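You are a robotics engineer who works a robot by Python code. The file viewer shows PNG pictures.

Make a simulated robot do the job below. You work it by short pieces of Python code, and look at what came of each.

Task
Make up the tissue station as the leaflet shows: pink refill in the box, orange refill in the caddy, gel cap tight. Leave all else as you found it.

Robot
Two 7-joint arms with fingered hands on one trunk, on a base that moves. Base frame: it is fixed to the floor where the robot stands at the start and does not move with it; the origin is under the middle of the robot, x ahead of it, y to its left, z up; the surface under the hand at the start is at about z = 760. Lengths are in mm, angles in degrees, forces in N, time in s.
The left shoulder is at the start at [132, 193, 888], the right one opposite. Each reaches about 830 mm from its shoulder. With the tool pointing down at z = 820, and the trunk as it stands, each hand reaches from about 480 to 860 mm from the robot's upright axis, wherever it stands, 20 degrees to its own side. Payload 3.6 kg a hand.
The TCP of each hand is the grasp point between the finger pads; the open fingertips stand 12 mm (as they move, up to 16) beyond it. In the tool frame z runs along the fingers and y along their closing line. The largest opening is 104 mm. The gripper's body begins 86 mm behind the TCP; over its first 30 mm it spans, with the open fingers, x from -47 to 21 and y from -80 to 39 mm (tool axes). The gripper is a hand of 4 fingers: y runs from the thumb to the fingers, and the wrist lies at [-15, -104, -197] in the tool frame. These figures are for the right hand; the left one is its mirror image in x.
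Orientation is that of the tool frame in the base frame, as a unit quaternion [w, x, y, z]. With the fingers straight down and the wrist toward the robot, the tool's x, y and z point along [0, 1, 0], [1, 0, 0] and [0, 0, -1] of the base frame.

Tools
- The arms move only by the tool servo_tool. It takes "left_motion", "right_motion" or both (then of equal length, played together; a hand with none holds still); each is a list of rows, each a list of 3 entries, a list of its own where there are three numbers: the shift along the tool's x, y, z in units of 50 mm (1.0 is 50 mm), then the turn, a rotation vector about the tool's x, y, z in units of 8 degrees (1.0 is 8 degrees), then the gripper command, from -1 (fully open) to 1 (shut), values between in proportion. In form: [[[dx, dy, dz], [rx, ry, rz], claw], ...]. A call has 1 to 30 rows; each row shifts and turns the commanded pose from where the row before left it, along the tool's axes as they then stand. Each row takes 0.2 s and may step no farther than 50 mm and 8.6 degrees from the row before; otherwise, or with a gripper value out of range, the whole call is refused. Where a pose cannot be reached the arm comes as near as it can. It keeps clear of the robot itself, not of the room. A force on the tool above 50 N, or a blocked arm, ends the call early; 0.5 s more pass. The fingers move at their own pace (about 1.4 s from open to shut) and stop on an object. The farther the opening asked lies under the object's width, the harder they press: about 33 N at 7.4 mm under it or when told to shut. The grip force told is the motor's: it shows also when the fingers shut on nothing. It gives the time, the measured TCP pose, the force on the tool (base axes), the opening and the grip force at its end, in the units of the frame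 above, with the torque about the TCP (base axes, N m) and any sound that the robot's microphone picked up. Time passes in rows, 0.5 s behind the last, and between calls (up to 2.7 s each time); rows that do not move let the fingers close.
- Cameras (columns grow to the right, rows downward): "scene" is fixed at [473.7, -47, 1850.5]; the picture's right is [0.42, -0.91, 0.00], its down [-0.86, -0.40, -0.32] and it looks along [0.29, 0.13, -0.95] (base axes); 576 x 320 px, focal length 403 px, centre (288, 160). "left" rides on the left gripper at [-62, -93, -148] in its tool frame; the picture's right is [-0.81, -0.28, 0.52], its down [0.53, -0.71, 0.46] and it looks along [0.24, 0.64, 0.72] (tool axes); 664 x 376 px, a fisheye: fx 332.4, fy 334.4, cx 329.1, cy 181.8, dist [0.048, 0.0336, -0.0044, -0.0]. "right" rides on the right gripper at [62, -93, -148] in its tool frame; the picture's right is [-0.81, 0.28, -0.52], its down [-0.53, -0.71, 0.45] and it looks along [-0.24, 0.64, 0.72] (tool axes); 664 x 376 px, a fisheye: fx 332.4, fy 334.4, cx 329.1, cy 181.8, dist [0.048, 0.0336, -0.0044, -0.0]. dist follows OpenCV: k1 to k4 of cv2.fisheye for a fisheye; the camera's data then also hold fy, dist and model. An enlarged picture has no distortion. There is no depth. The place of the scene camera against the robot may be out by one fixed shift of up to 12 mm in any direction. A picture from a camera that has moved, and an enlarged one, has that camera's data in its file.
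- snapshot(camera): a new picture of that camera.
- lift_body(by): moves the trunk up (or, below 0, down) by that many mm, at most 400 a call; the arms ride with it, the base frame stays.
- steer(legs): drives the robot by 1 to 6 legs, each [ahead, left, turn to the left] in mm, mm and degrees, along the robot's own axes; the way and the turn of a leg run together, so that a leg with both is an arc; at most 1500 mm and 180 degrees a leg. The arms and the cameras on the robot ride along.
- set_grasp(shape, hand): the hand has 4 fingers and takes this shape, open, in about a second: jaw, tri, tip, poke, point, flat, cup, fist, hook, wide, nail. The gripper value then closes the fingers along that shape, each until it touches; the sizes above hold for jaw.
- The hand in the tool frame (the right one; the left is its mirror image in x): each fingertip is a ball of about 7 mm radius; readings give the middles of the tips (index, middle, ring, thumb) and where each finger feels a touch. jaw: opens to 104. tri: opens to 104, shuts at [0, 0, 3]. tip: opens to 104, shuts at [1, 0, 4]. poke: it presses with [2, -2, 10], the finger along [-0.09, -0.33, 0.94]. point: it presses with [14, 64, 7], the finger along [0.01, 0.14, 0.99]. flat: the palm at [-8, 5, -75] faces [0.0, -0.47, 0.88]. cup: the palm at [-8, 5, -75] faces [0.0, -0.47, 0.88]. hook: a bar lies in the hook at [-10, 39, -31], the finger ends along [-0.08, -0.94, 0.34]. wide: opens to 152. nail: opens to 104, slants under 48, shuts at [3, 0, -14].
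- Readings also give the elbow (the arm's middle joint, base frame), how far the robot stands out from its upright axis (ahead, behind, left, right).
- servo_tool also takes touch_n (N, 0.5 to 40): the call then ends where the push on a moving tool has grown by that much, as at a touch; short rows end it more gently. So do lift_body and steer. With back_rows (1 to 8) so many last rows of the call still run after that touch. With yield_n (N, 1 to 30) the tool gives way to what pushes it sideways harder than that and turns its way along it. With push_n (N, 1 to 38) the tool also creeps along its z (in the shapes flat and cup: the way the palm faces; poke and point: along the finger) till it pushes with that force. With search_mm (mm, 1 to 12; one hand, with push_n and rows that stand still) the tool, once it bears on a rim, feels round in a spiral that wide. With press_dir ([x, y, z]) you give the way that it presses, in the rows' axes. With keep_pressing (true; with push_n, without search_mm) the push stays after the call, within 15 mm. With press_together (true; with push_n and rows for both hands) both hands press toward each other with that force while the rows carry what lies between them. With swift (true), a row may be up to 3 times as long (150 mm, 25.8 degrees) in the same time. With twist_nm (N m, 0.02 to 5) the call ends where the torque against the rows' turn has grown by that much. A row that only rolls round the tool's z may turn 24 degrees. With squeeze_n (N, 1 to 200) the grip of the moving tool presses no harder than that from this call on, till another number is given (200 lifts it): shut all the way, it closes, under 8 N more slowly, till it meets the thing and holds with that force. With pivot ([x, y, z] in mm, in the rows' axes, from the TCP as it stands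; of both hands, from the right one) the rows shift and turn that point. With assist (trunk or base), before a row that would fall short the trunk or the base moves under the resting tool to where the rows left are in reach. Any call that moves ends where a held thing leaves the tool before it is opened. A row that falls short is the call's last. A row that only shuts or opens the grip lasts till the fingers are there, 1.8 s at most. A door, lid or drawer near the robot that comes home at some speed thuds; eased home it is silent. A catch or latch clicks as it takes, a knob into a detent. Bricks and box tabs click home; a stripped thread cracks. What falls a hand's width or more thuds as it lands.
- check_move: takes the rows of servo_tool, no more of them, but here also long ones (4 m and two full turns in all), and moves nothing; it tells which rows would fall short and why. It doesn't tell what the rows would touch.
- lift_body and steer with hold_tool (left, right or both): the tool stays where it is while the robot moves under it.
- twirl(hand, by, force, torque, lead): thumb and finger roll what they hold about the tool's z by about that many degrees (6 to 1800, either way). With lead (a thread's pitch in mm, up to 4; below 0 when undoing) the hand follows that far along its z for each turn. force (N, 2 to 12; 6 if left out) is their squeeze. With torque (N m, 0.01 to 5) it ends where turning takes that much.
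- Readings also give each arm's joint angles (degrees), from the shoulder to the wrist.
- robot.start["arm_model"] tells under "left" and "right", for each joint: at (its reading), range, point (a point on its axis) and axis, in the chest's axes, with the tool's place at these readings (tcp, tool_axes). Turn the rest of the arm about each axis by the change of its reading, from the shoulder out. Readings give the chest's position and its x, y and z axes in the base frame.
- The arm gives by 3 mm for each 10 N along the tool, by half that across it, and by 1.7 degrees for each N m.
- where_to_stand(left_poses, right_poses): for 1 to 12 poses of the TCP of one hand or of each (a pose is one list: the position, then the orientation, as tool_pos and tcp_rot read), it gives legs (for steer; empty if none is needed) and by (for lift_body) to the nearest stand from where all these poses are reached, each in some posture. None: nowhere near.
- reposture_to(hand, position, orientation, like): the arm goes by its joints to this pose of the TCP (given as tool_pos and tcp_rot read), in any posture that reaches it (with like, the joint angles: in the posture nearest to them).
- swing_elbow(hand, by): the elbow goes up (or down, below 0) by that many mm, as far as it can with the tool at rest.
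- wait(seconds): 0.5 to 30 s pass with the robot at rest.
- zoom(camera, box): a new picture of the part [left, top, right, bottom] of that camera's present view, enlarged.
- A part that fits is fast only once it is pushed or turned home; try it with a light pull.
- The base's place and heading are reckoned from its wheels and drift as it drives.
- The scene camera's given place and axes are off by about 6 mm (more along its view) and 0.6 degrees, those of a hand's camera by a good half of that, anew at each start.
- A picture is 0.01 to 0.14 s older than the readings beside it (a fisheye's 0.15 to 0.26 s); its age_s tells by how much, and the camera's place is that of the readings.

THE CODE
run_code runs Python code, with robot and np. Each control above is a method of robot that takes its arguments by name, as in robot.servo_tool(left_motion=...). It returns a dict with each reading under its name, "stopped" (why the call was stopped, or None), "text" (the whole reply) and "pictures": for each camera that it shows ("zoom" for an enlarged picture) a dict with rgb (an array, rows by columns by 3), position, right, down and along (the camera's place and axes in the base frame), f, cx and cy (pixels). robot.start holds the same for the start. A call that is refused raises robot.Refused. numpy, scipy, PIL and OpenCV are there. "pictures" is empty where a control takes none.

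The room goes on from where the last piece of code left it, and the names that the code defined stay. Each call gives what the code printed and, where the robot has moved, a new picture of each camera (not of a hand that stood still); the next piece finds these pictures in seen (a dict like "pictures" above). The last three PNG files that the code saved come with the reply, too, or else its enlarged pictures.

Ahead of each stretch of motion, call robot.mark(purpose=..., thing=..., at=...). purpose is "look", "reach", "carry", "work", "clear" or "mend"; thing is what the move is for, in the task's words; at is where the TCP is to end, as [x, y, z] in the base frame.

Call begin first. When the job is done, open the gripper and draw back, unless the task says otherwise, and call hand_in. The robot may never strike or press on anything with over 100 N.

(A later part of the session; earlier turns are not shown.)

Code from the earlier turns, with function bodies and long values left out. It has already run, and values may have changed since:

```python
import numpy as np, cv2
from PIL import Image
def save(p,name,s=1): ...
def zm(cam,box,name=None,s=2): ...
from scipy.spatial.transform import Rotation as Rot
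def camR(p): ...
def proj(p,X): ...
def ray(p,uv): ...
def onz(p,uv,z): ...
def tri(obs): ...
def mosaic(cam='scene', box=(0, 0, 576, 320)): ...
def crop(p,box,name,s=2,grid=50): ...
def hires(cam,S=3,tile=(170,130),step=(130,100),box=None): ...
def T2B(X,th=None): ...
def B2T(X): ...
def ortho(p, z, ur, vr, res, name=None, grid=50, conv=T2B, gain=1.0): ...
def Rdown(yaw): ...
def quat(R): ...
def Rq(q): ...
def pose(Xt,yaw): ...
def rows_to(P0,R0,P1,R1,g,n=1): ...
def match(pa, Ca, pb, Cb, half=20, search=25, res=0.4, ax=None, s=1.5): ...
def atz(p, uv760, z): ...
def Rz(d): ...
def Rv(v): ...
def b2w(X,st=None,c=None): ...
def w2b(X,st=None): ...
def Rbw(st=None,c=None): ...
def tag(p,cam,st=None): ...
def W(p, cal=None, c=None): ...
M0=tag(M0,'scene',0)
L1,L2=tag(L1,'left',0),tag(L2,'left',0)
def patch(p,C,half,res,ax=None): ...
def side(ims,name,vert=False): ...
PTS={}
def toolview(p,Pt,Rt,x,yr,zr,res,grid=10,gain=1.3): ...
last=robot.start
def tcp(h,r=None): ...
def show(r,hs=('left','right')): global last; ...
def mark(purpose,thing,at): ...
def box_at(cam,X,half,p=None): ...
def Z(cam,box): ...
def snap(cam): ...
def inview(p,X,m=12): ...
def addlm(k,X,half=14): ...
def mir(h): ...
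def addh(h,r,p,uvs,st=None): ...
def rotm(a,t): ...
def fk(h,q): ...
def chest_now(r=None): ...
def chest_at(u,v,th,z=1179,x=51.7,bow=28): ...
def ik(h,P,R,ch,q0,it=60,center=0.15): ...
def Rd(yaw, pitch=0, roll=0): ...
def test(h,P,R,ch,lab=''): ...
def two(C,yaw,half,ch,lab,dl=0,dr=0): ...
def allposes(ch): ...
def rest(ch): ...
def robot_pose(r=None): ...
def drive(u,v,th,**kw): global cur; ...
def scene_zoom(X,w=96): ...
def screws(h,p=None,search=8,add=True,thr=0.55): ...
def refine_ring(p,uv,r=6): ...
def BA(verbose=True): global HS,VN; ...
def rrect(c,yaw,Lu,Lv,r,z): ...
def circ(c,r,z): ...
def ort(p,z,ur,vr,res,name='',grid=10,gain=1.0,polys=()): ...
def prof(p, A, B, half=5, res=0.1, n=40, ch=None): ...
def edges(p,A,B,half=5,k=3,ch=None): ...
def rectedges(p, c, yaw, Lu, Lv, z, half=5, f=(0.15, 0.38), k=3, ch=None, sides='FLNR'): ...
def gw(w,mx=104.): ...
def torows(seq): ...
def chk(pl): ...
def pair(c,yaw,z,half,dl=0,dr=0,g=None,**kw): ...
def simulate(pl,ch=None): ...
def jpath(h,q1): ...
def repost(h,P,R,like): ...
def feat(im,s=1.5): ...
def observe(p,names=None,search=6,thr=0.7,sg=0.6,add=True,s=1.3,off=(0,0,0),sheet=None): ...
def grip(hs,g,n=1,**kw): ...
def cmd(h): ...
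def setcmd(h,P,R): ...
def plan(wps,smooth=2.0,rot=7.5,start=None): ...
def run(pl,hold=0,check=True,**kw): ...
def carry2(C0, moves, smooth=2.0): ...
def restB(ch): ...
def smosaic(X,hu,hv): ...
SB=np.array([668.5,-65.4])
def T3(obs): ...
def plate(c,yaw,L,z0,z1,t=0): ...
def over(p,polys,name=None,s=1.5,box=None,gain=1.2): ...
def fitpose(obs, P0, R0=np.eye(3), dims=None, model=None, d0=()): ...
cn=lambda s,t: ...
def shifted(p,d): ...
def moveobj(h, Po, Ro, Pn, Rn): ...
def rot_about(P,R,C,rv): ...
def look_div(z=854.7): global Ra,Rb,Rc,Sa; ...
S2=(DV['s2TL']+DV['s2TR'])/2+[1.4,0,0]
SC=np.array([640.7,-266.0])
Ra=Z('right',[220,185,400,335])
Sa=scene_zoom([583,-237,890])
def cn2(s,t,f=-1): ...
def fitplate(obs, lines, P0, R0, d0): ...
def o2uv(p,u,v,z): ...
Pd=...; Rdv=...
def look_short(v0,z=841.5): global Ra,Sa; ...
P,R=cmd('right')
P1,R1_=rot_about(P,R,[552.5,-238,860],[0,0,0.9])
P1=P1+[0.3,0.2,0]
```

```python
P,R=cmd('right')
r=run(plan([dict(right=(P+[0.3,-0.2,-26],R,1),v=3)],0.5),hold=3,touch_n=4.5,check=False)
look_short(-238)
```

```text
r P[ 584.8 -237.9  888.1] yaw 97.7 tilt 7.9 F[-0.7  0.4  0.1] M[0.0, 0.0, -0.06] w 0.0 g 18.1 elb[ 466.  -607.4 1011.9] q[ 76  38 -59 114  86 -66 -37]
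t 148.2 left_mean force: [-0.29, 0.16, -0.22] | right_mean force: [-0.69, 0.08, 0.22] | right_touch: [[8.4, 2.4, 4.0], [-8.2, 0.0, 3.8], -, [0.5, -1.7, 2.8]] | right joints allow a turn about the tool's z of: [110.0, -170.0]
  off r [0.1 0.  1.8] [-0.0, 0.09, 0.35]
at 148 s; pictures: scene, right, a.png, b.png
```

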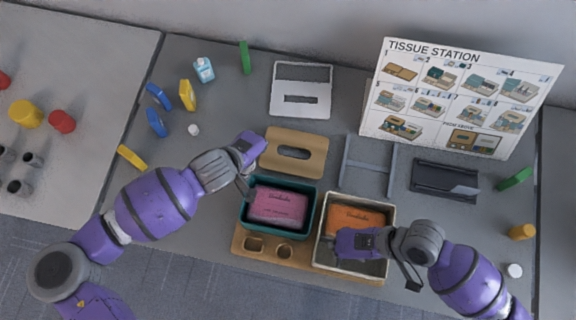

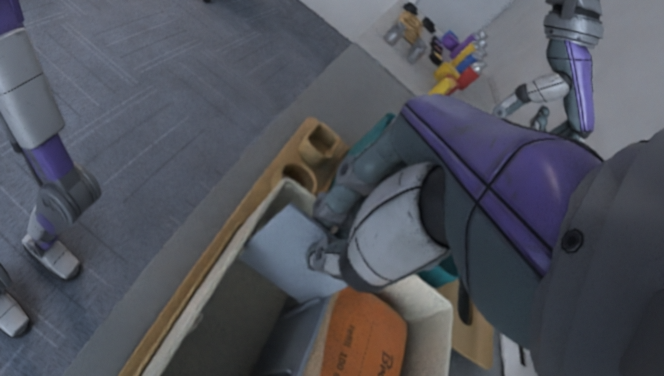

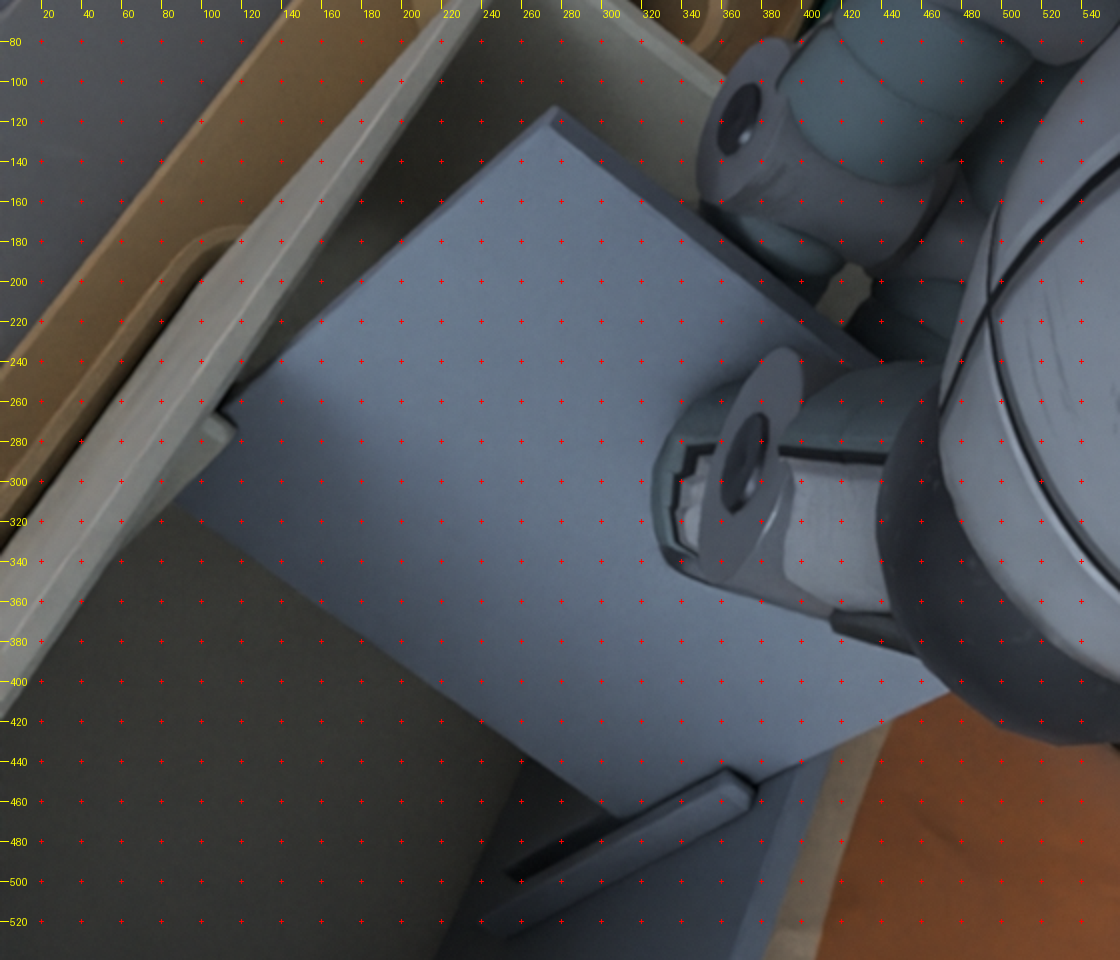

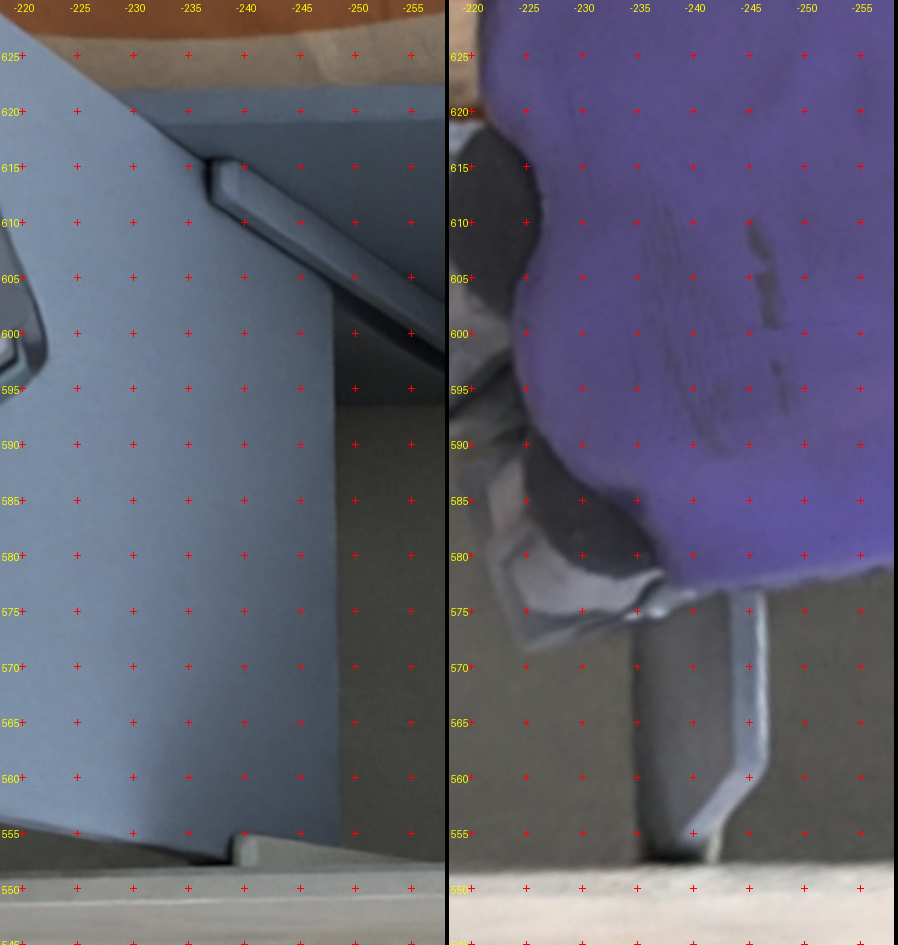

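```python
P,R=cmd('right')
r=run(plan([dict(right=(P+[-0.3,0,-56],R,1),v=5)],0.5),hold=2,touch_n=6,check=False)
```

```text
STOPPED stopped in row 12 (right hand): the force on the tool changed by as much as was asked; the commanded pose now lies on the row's line, as far along as the tool got
r P[ 585.8 -238.2  839.5] yaw 97.7 tilt 7.9 F[-1.6  0.4  2.2] M[0.04, -0.03, -0.06] w 0.0 g 18.4 elb[ 452.4 -605.7  991.7] q[ 71  38 -61 110  83 -63 -42]
t 151.2 right_touch: [[9.3, 1.6, 4.8], [-8.2, -0.1, 4.0], -, [-0.2, -2.1, 3.1]] | right joints allow a turn about the tool's z of: [120.0, -170.0] | stopped in row 12 (right hand): the force on the tool changed by as much as was asked; the commanded pose now lies on the row's line, as far along as the tool got
  off r [ 1.4 -0.2  9.2] [-0.0, 0.09, 0.35]
at 151 s; pictures: scene, right
```

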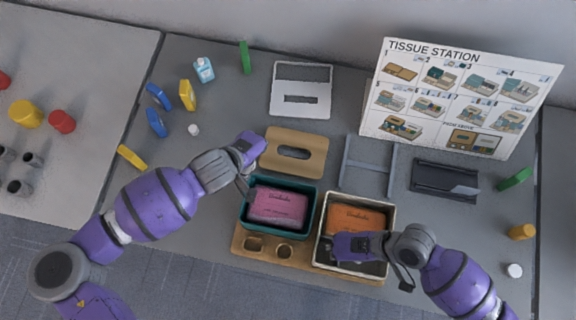

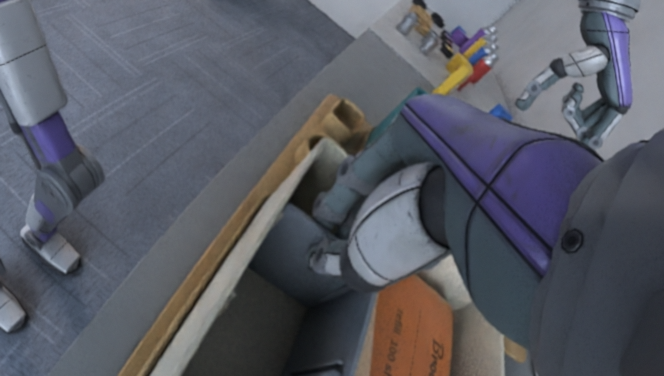

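```python
P,R=cmd('right');Rin=Rd(97.3,7.8,0);Rpk=Rz(1.2-90.95)@Rin
print(np.degrees(Rot.from_matrix(R@Rin.T).as_rotvec()))
mark('clear','first short divider',P+[0,0,55])
r=run(plan([dict(right=(None,None,gw(14)),n=3),dict(right=(P+[0,0,55],None,gw(22)),v=18)],1.0))
mark('reach','second short divider',[S2[0],S2[1],833])
pl=plan([dict(right=([650,-330,908],Rd(70,6),gw(30))),dict(right=([S2[0]-5,S2[1]+5,880],Rpk,gw(30))),dict(right=([S2[0]-0.8,S2[1],860],Rpk,gw(26)),v=14),dict(right=([S2[0]-0.8,S2[1],833.5],Rpk,gw(22)),v=10)]);simulate(pl)
r=run(pl)
M3=smosaic([590,-266,840],50,100);ort(M3,845,(540,640),(-365,-170),0.15,'a.png',10,1.3)
```

```text
[ 0.2 -1.3  0.2]
8 rows: every row is in reach
r P[ 586.5 -238.6  893.5] yaw 97.8 tilt 7.9 F[ 0.1  0.7 -0.4] M[0.01, 0.02, 0.0] w 21.8 g 0.1 elb[ 464.9 -610.5 1013.7] q[ 76  38 -58 115  86 -68 -36]
t 154.0 right joints allow a turn about the tool's z of: [110.0, -170.0]
  off r [ 0.6 -0.4 -1. ] [-0.01, -0.12, 0.1]
right least margin 28 lowest elbow 1015 end [ 71.  49. -47.  84.  46. -48.  22.]
19 rows: every row is in reach
r P[ 827.3 -532.9  832.2] yaw 7.5 tilt 7.9 F[ 0.   0.5 -0.6] M[-0.0, 0.03, 0.0] w 21.6 g 0.1 elb[ 427.6 -655.6 1022.8] q[ 70  49 -46  84  46 -48  21]
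t 158.2 right joints allow a turn about the tool's z of: [130.0, -70.0]
  off r [ 1.4  0.4 -1.3] [0.32, -0.1, 0.04]
at 158 s; pictures: scene, right, a.png
```

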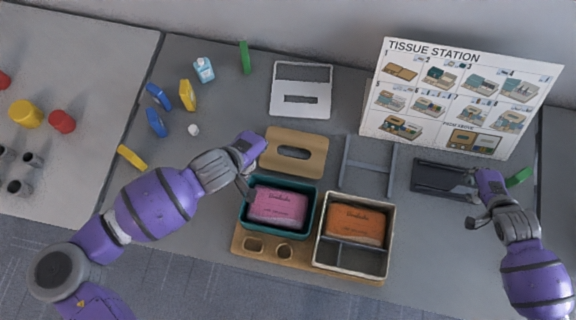

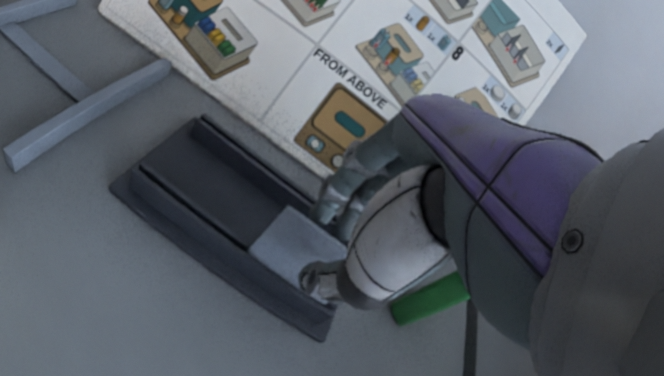

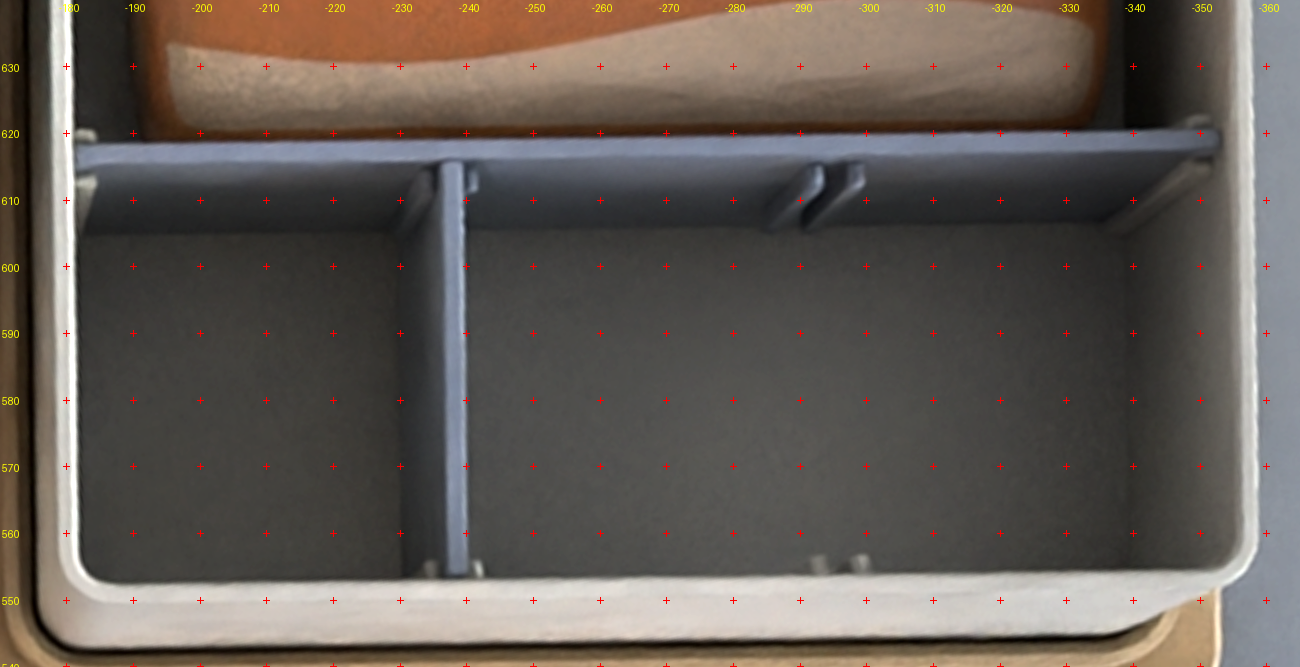

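```python
r=grip('right',1.0,squeeze_n=18)
P,R=cmd('right')
mark('carry','second short divider',[584.7,-296.1,921])
pl=plan([dict(right=(P+[0,0,24],None,1),v=9),dict(right=(P+[-15,10,103],Rz(6)@R,1),v=28),dict(right=([596,-306,934],Rz(-3)@Rin,1),v=38),dict(right=([584.7,-296.1,919.5],Rin,1),v=12)]);simulate(pl)
r=run(pl,hold=3)
look_short(-297)
```

```text
r P[ 827.1 -533.4  832.2] yaw 7.5 tilt 7.7 F[-0.8 -0.4 -0.4] M[-0.01, 0.03, -0.06] w 0.0 g 18.5 elb[ 427.6 -655.6 1022.8] q[ 70  49 -46  84  46 -48  21]
t 159.9 left_mean force: [-0.07, 0.03, -0.05] | right_mean force: [-0.04, -0.12, 0.2] | right_touch: [[10.4, 2.4, 3.7], [-7.1, -0.4, 2.7], -, [-0.2, -1.8, 2.6]] | right joints allow a turn about the tool's z of: [130.0, -70.0]
  tips [[10.3, 6.1, 4.4], [-7.4, 3.4, 3.2], [-24.3, -7.3, -59.9], [0.7, -7.4, 2.1]]
right least margin 27 lowest elbow 1024 end [ 77.  47. -53. 117.  96. -70. -41.]
21 rows: every row is in reach
r P[ 585.5 -297.2  919.2] yaw 97.0 tilt 8.2 F[0.6 0.3 0.2] M[0.01, 0.03, 0.01] w 0.0 g 17.5 elb[ 439.5 -641.1 1027.4] q[ 74  46 -50 117  95 -71 -40]
t 164.9 left_mean force: [0.09, 0.08, -0.15] | right_mean force: [-0.17, -0.3, -0.17] | right_touch: [[10.6, 0.6, 3.3], [-6.5, -0.2, 3.0], -, [1.4, -3.0, 3.0]] | right joints allow a turn about the tool's z of: [110.0, -160.0]
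  off r [ 0.8 -1.1 -0.3] [0.44, -0.12, -0.36]
at 165 s; pictures: scene, right, a.png, b.png
```

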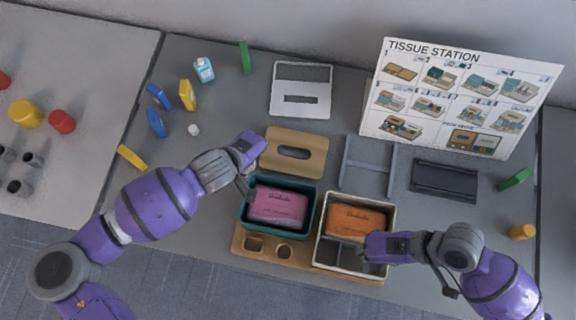

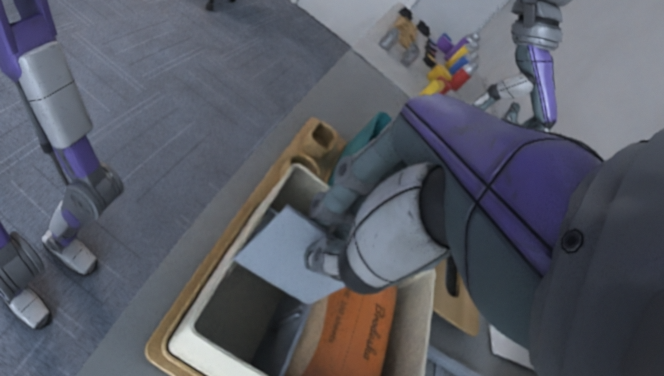

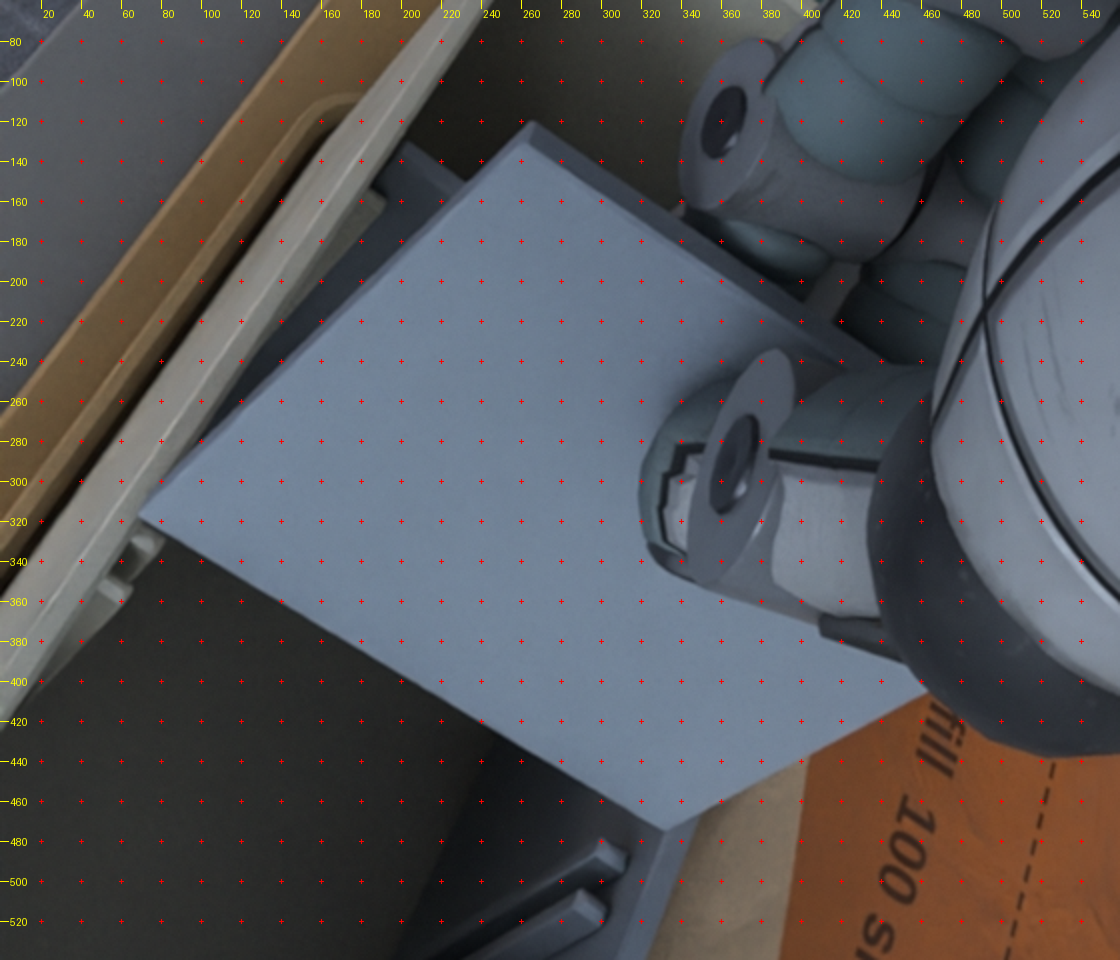

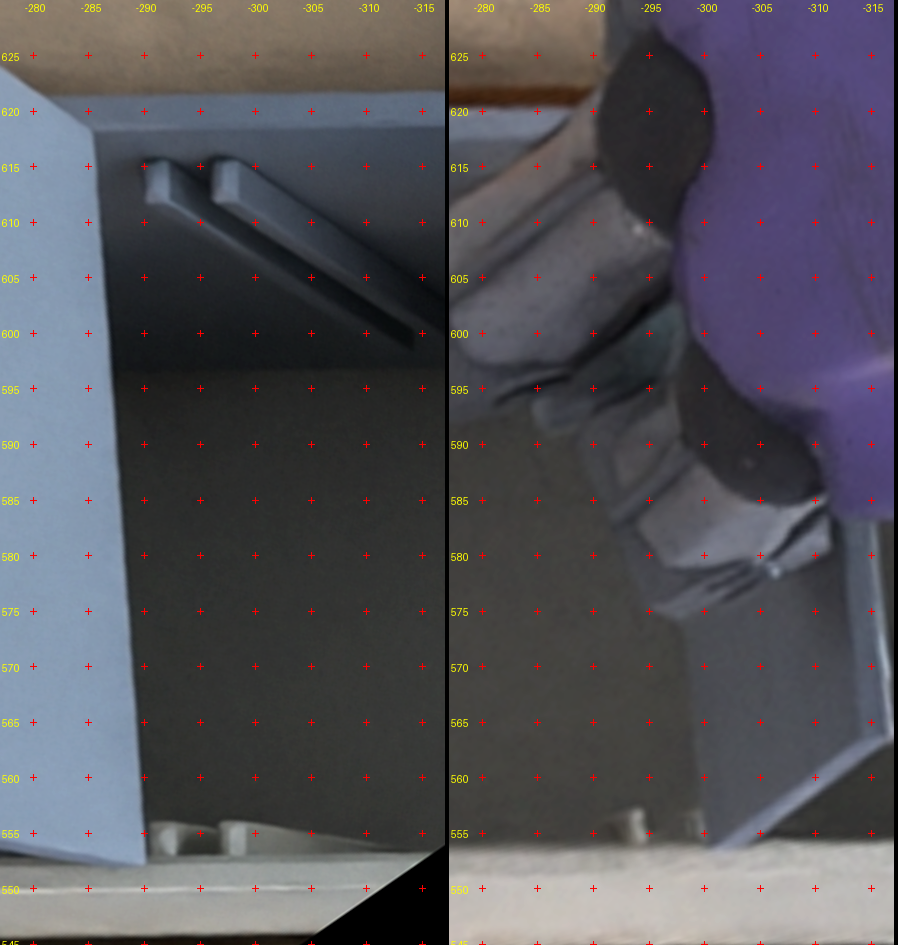

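```python
Rs=shifted(Ra,[-0.6,-1.2])
Pd,Rdv,dm=fitplate([(Rs,(261,130),cn2(1,1)),(Rs,(68.5,317),cn2(1,0)),(Rs,(332.5,475),cn2(-1,0)),(Sa,o2uv(Sa,563.3,-317,841.5),cn2(1,1)),(Sa,o2uv(Sa,553.5,-303.0,841.5),cn2(1,0))],
  [(Rs,(463,405),cn2(-1,0),cn2(-1,1)),(Sa,o2uv(Sa,582,-315.5,841.5),cn2(1,1),cn2(-1,1)),(Sa,o2uv(Sa,574,-298.2,841.5),cn2(1,0,1),cn2(-1,0,1))],[583,-297,860],Rz(90),[(61.5,.5),(72.5,.5)])
```

```text
pos [ 581.5 -296.4  857.2] rotvec [0.65, 1.7, 4.85] dims [61.3 73. ] res [0.5 0.7 0.1 0.4 0.8] [-0.   0.2 -0.1]
bottom corners [ 551.  -299.   858.1] [ 612.  -293.8  856.4]
at 165 s; pictures: none, as the robot has not moved
```

```python
P1,R1_=moveobj('right',Pd,Rdv,[584.5,-296.2,857.5],Rz(90.8))
r=run(plan([dict(right=(P1,R1_,1),rot=2.5)],1.0),hold=3)
look_short(-297)
```

```text
3 rows: every row is in reach
r P[ 585.6 -295.5  919.1] yaw 93.7 tilt 7.3 F[ 0.7 -0.2  0. ] M[-0.0, -0.01, -0.04] w 0.0 g 18.1 elb[ 436.7 -650.  1028.9] q[ 74  47 -50 120  90 -70 -36]
t 166.2 left_mean force: [-0.14, -0.02, -0.16] | right_mean force: [-0.4, 0.2, -0.34] | right_touch: [[9.7, 1.3, 3.0], [-6.2, 0.1, 2.9], -, [0.4, -3.6, 3.3]] | right joints allow a turn about the tool's z of: [100.0, -170.0]
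  off r [-0.3 -0.1 -0.7] [0.06, 0.02, 0.22]
at 166 s; pictures: scene, right, a.png, b.png
```

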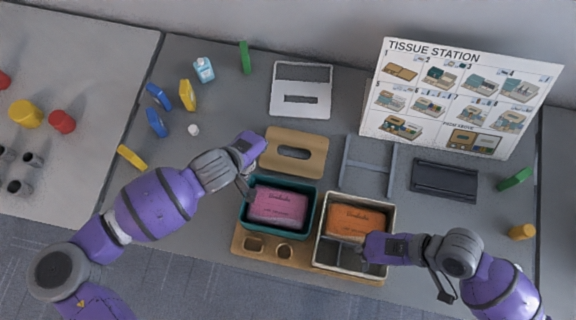

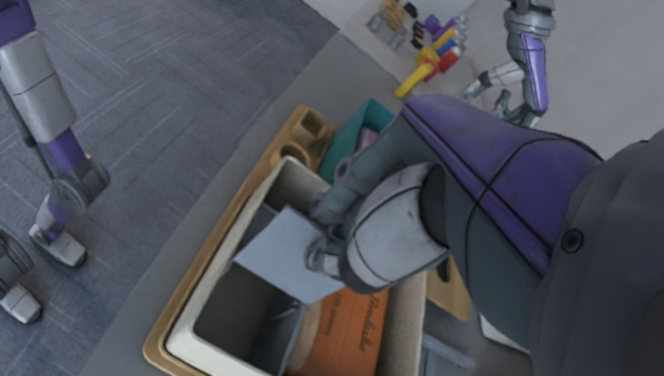

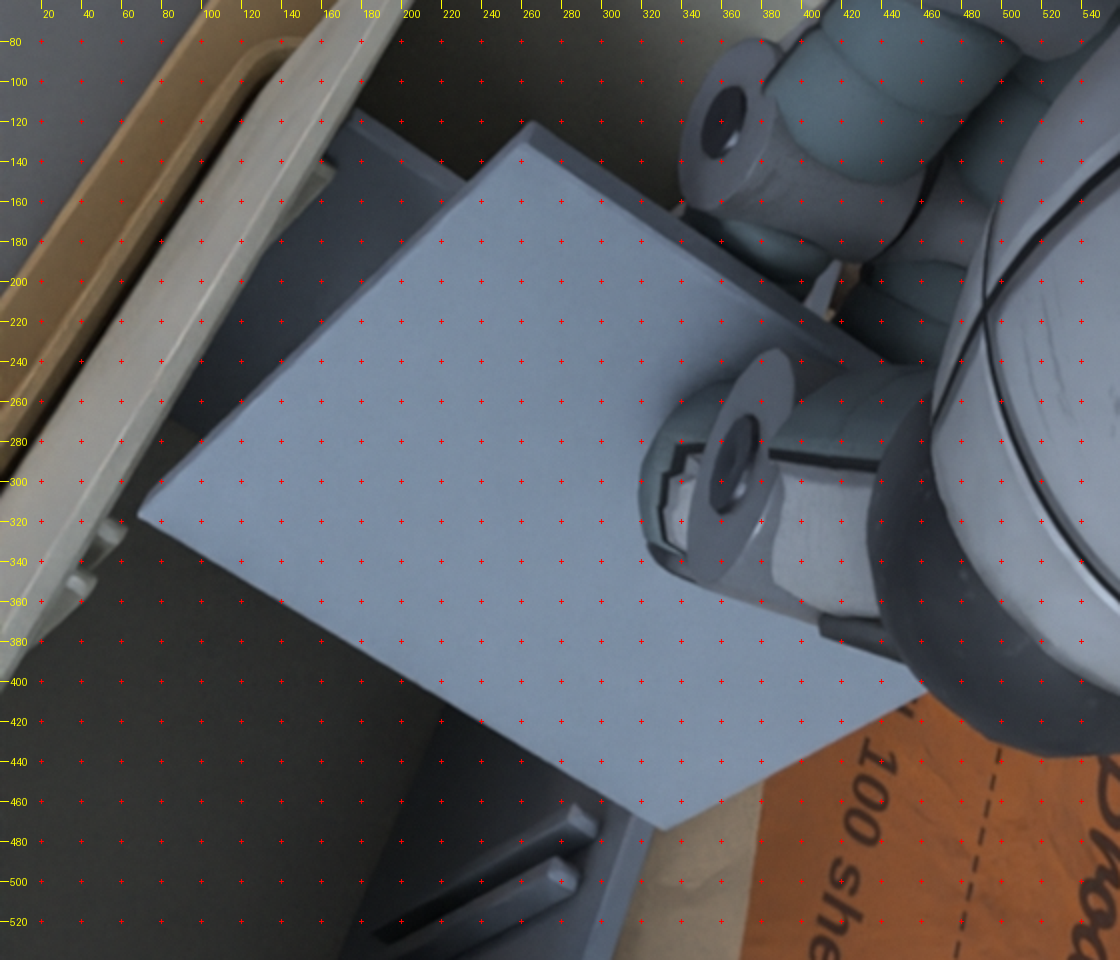

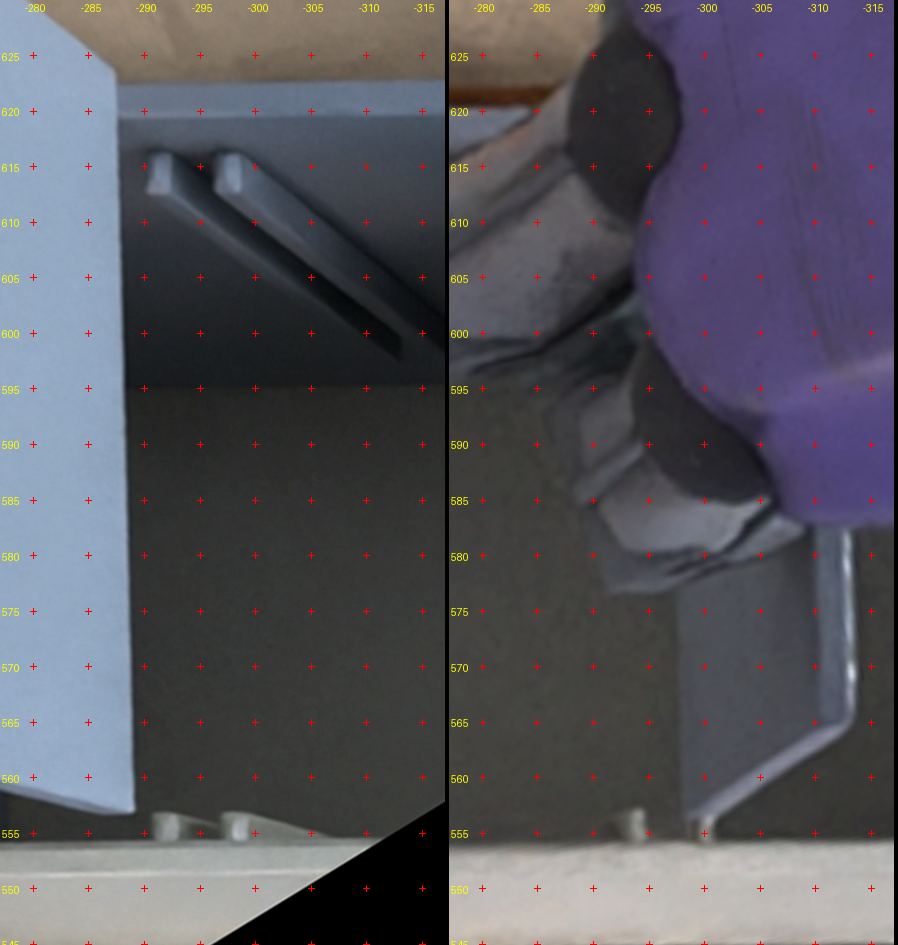

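```python
P,R=cmd('right')
P1,R1_=rot_about(P,R,[554,-297,857],[0,0,-0.7]);P1=P1+[-0.2,0.2,0]
r=run(plan([dict(right=(P1-[0,0,4],R1_,1),v=3),dict(right=(P1-[0,0,32],R1_,1),v=3)],0.5),hold=3,touch_n=4.5,check=False)
look_short(-297)
```

```text
r P[ 586.9 -295.4  887.7] yaw 92.8 tilt 7.3 F[0.4 0.1 0. ] M[-0.01, 0.01, -0.03] w 0.0 g 17.9 elb[ 430.1 -646.8 1014.6] q[ 70  47 -52 119  87 -66 -38]
t 169.4 left_mean force: [0.12, 0.15, 0.18] | right_mean force: [0.15, 0.05, -0.43] | right_touch: [[9.6, 1.1, 1.9], [-7.0, 0.1, 3.3], -, [1.0, -1.2, 3.0]] | right joints allow a turn about the tool's z of: [110.0, -170.0]
  off r [ 1.2  0.1 -0.1] [0.07, -0.04, -0.01]
at 169 s; pictures: scene, right, a.png, b.png
```

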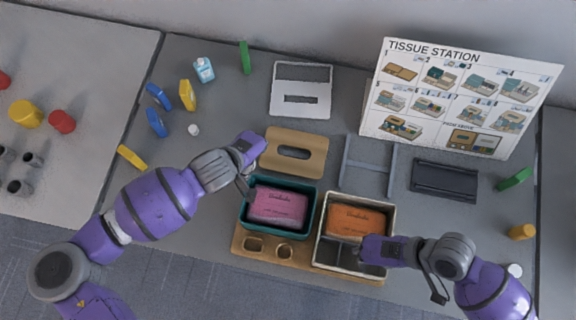

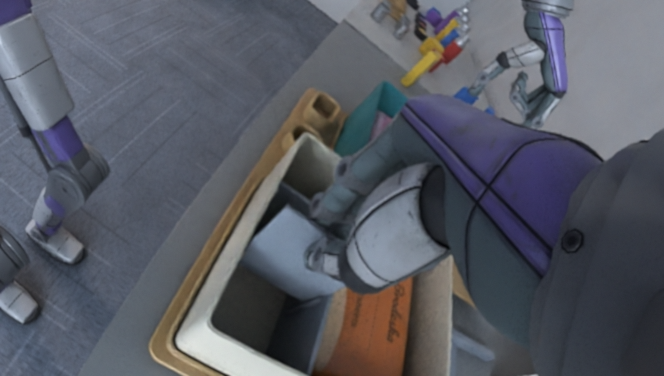

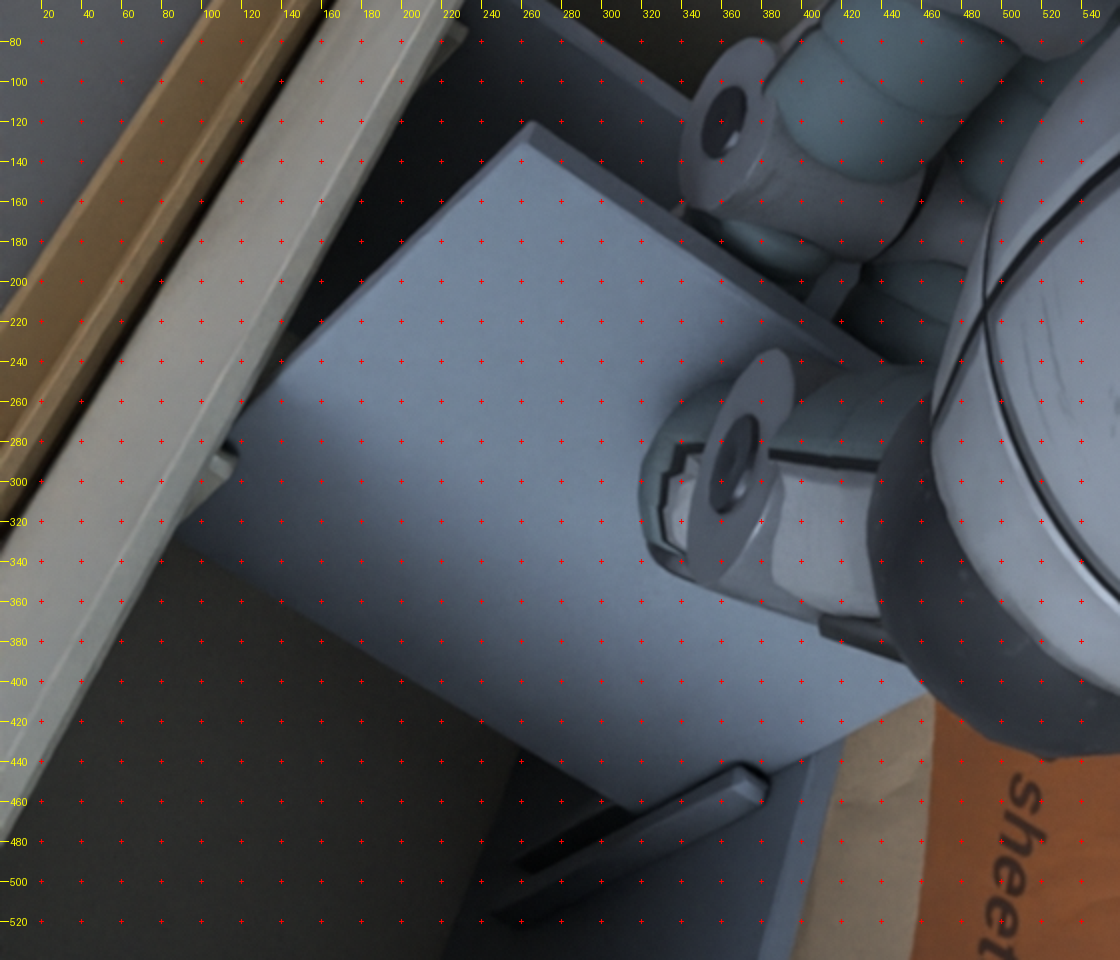

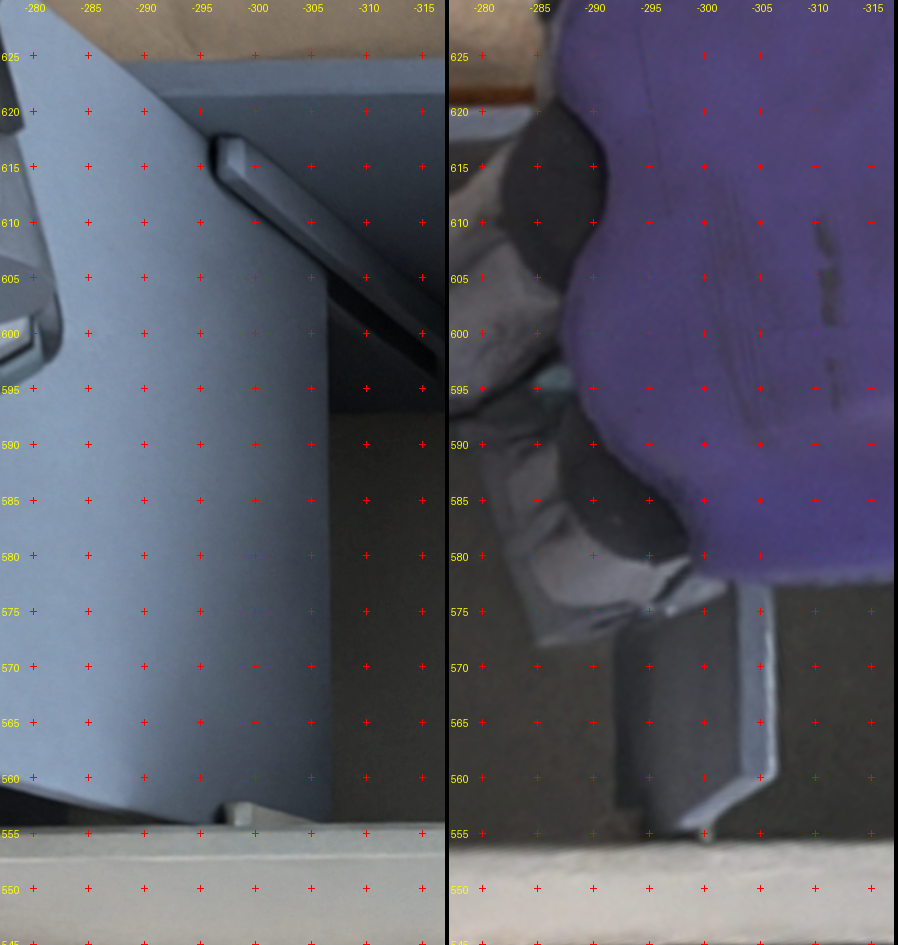

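```python
P,R=cmd('right')
r=run(plan([dict(right=(P+[-0.6,0,-55],R,1),v=5)],0.5),hold=2,touch_n=6,check=False)
P,R=cmd('right')
if P[2]<842:
    mark('clear','second short divider',[720,-440,940])
    r=run(plan([dict(right=(None,None,gw(14)),n=3),dict(right=(P+[0,0,55],None,gw(22)),v=18),dict(right=([720,-440,940],Rd(75),gw(30)),v=36)],1.0))
    M3=smosaic([650,-165,840],105,205);ort(M3,854.7,(535,750),(-370,35),0.27,'a.png',10,1.2)
    print('caddy');rectedges(M3,SC,0.76,184.3,178.3,854.7,4);print('box');rectedges(M3,SB,1.1,129.4,179.3,859,4,ch=[0,.5,.5])
```

```text
STOPPED stopped in row 13 (right hand): the force on the tool changed by as much as was asked; the commanded pose now lies on the row's line, as far along as the tool got
r P[ 585.  -294.3  838.4] yaw 92.9 tilt 7.4 F[ 0.2 -1.   3. ] M[-0.01, -0.04, 0.0] w 0.0 g 18.2 elb[ 416.4 -646.3 1001. ] q[ 66  46 -55 115  84 -62 -43]
t 172.4 right_touch: [[10.7, 0.7, 2.8], [-6.6, -0.9, 2.7], -, [2.2, -2.0, 3.1]] | right joints allow a turn about the tool's z of: [120.0, -170.0] | stopped in row 13 (right hand): the force on the tool changed by as much as was asked; the commanded pose now lies on the row's line, as far along as the tool got
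  off r [-0.1  1.2  5.6] [0.17, -0.17, 0.09]
13 rows: every row is in reach
r P[ 719.6 -441.6  941.8] yaw 75.0 tilt 0.1 F[-0.5 -0.3  0.5] M[0.02, -0.0, 0.01] w 28.2 g 0.0 elb[ 453.6 -656.9 1066.2] q[ 84  50 -45  91  94 -80 -44]
t 176.1 right joints allow a turn about the tool's z of: [200.0, -130.0]
  off r [-0.4 -1.6  1.8] [0.03, 0.11, 0.05]
caddy
  F ccw end [(-2.0, 36), (-0.9, -18), (1.3, -98)] cw end [(-3.6, 8), (-2.2, 49), (1.2, -92)]
  L ccw end [(-3.0, 222), (-2.1, -97), (0.0, -91)] cw end [(-3.1, 224), (-2.2, -91), (-0.1, -132)]
  N ccw end [(-3.7, 85), (-1.1, -9), (3.6, -4)] cw end [(-3.7, 68), (-1.3, -11), (3.7, -3)]
  R ccw end [(-2.0, 72), (-0.6, 29), (0.3, -111)] cw end [(-2.2, 76), (-0.7, 33), (0.1, -104)]
box
  F ccw end [(-3.3, 22), (-2.2, -4), (0.1, -33)] cw end [(-3.0, 33), (-1.7, -3), (0.3, -40)]
  L ccw end [(-2.7, 45), (-1.6, -54), (0.4, -30)] cw end [(-2.5, 13), (-1.3, -26), (2.2, 13)]
  N ccw end [(-2.2, 84), (0.1, -5), (1.2, -9)] cw end [(-3.7, 1), (-2.1, 91), (1.2, -5)]
  R ccw end [(-2.1, 48), (-0.4, 13), (0.5, -86)] cw end [(-2.7, 48), (-1.8, 41), (0.6, -127)]
at 176 s; pictures: scene, right, a.png
```

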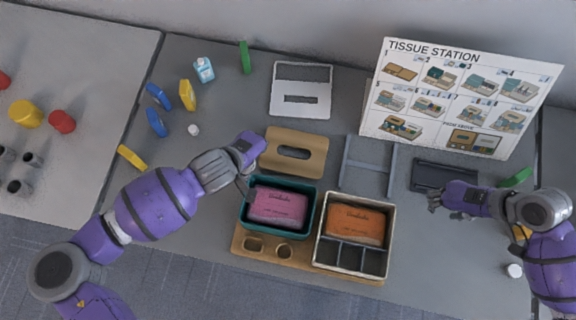

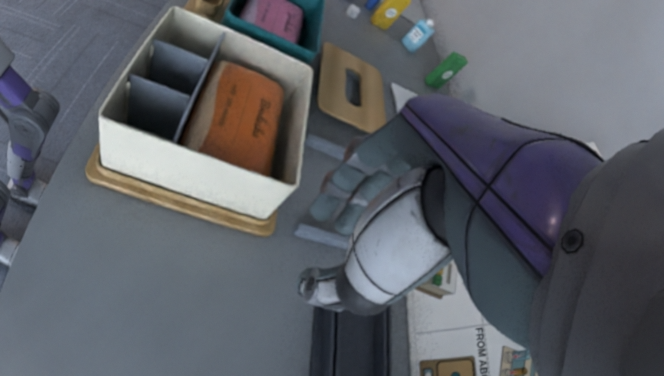

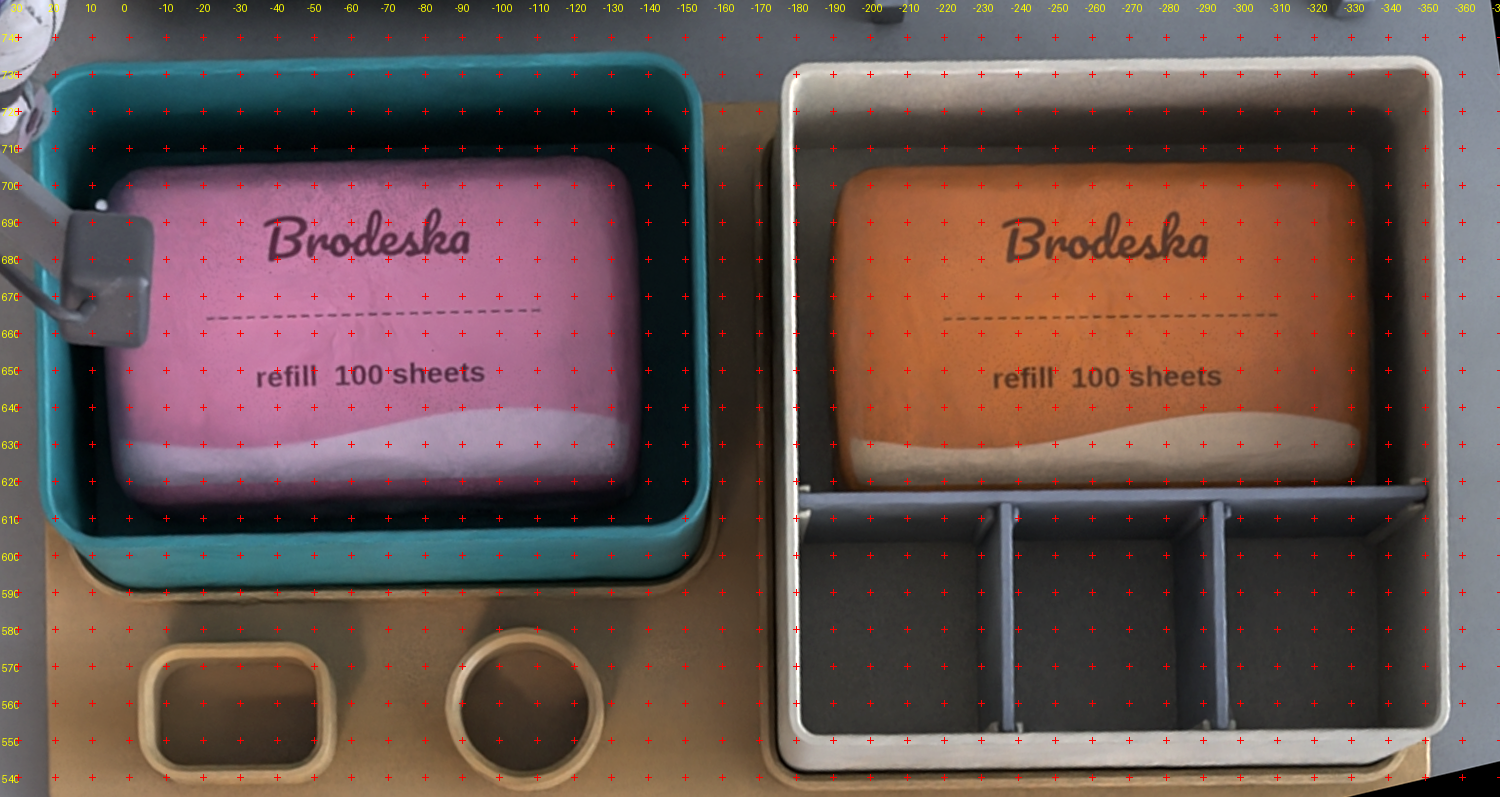

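```python
SC=np.array([641.95,-266.1]);SB=np.array([668.9,-65.5])
zw=np.mean([PTS[k][2] for k in ('wd1','wd2','wd3','wd4')]);print(zw,PTS['wl_w1'],PTS['wl_w2'],PTS['H1'])
WD=np.array([838.5,-67.5]);rectedges(M0,WD,0.7,131,180,zw,4,ch=[1,0,-1]);print('slot');rectedges(M0,WD,0.7,34,99,zw,4,f=(0.0,0.25),ch=[1,0,-1])
La=Z('left',[300,90,510,290]);Rb=Z('right',[300,30,400,140])
side([ort(La,zw,(760,920),(-170,35),0.28,'',10,1.2,[rrect(WD,0.7,131,180,15,zw)]),Image.fromarray(Rb['rgb'])],'a.png')
crop(L1,(230,40,480,200),'b.png',4,0)
```

```text
783.442708046483 [1059.3   41.8  770. ] [1084.  -121.6  770. ] [ 931.1 -209.1  775.8]
  F ccw end [(-3.3, 0), (-2.0, 0), (0.4, -36)] cw end [(-1.8, 0), (0.4, -36), (3.0, 0)]
  L ccw end [(-2.1, 0), (0.4, -32), (2.4, 0)] cw end [(-3.7, 0), (-2.4, 0), (0.6, -28)]
  N ccw end [(-3.2, 0), (-0.4, -31), (3.5, 0)] cw end [(-2.5, 1), (-0.3, -33), (3.6, 0)]
  R ccw end [(-3.2, 0), (0.0, -40), (2.9, 0)] cw end [(-1.5, 2), (0.1, -40), (3.6, 0)]
slot
  F ccw end [(-1.5, 26), (1.7, -3), (3.2, 0)] cw end [(-1.6, 24), (0.1, 12), (1.7, -2)]
  L ccw end [(-0.9, 30), (2.3, 1), (3.4, 0)] cw end [(-0.9, 24), (1.8, 0), (3.7, 0)]
  N ccw end [(-3.5, 4), (-1.3, 29), (3.0, 0)] cw end [(-3.3, 6), (-1.3, 31), (2.7, 0)]
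  R ccw end [(-1.0, 25), (1.7, 0), (3.5, -1)] cw end [(-1.2, 21), (2.8, 0), (3.6, 0)]
at 176 s; pictures: a.png, b.png
```

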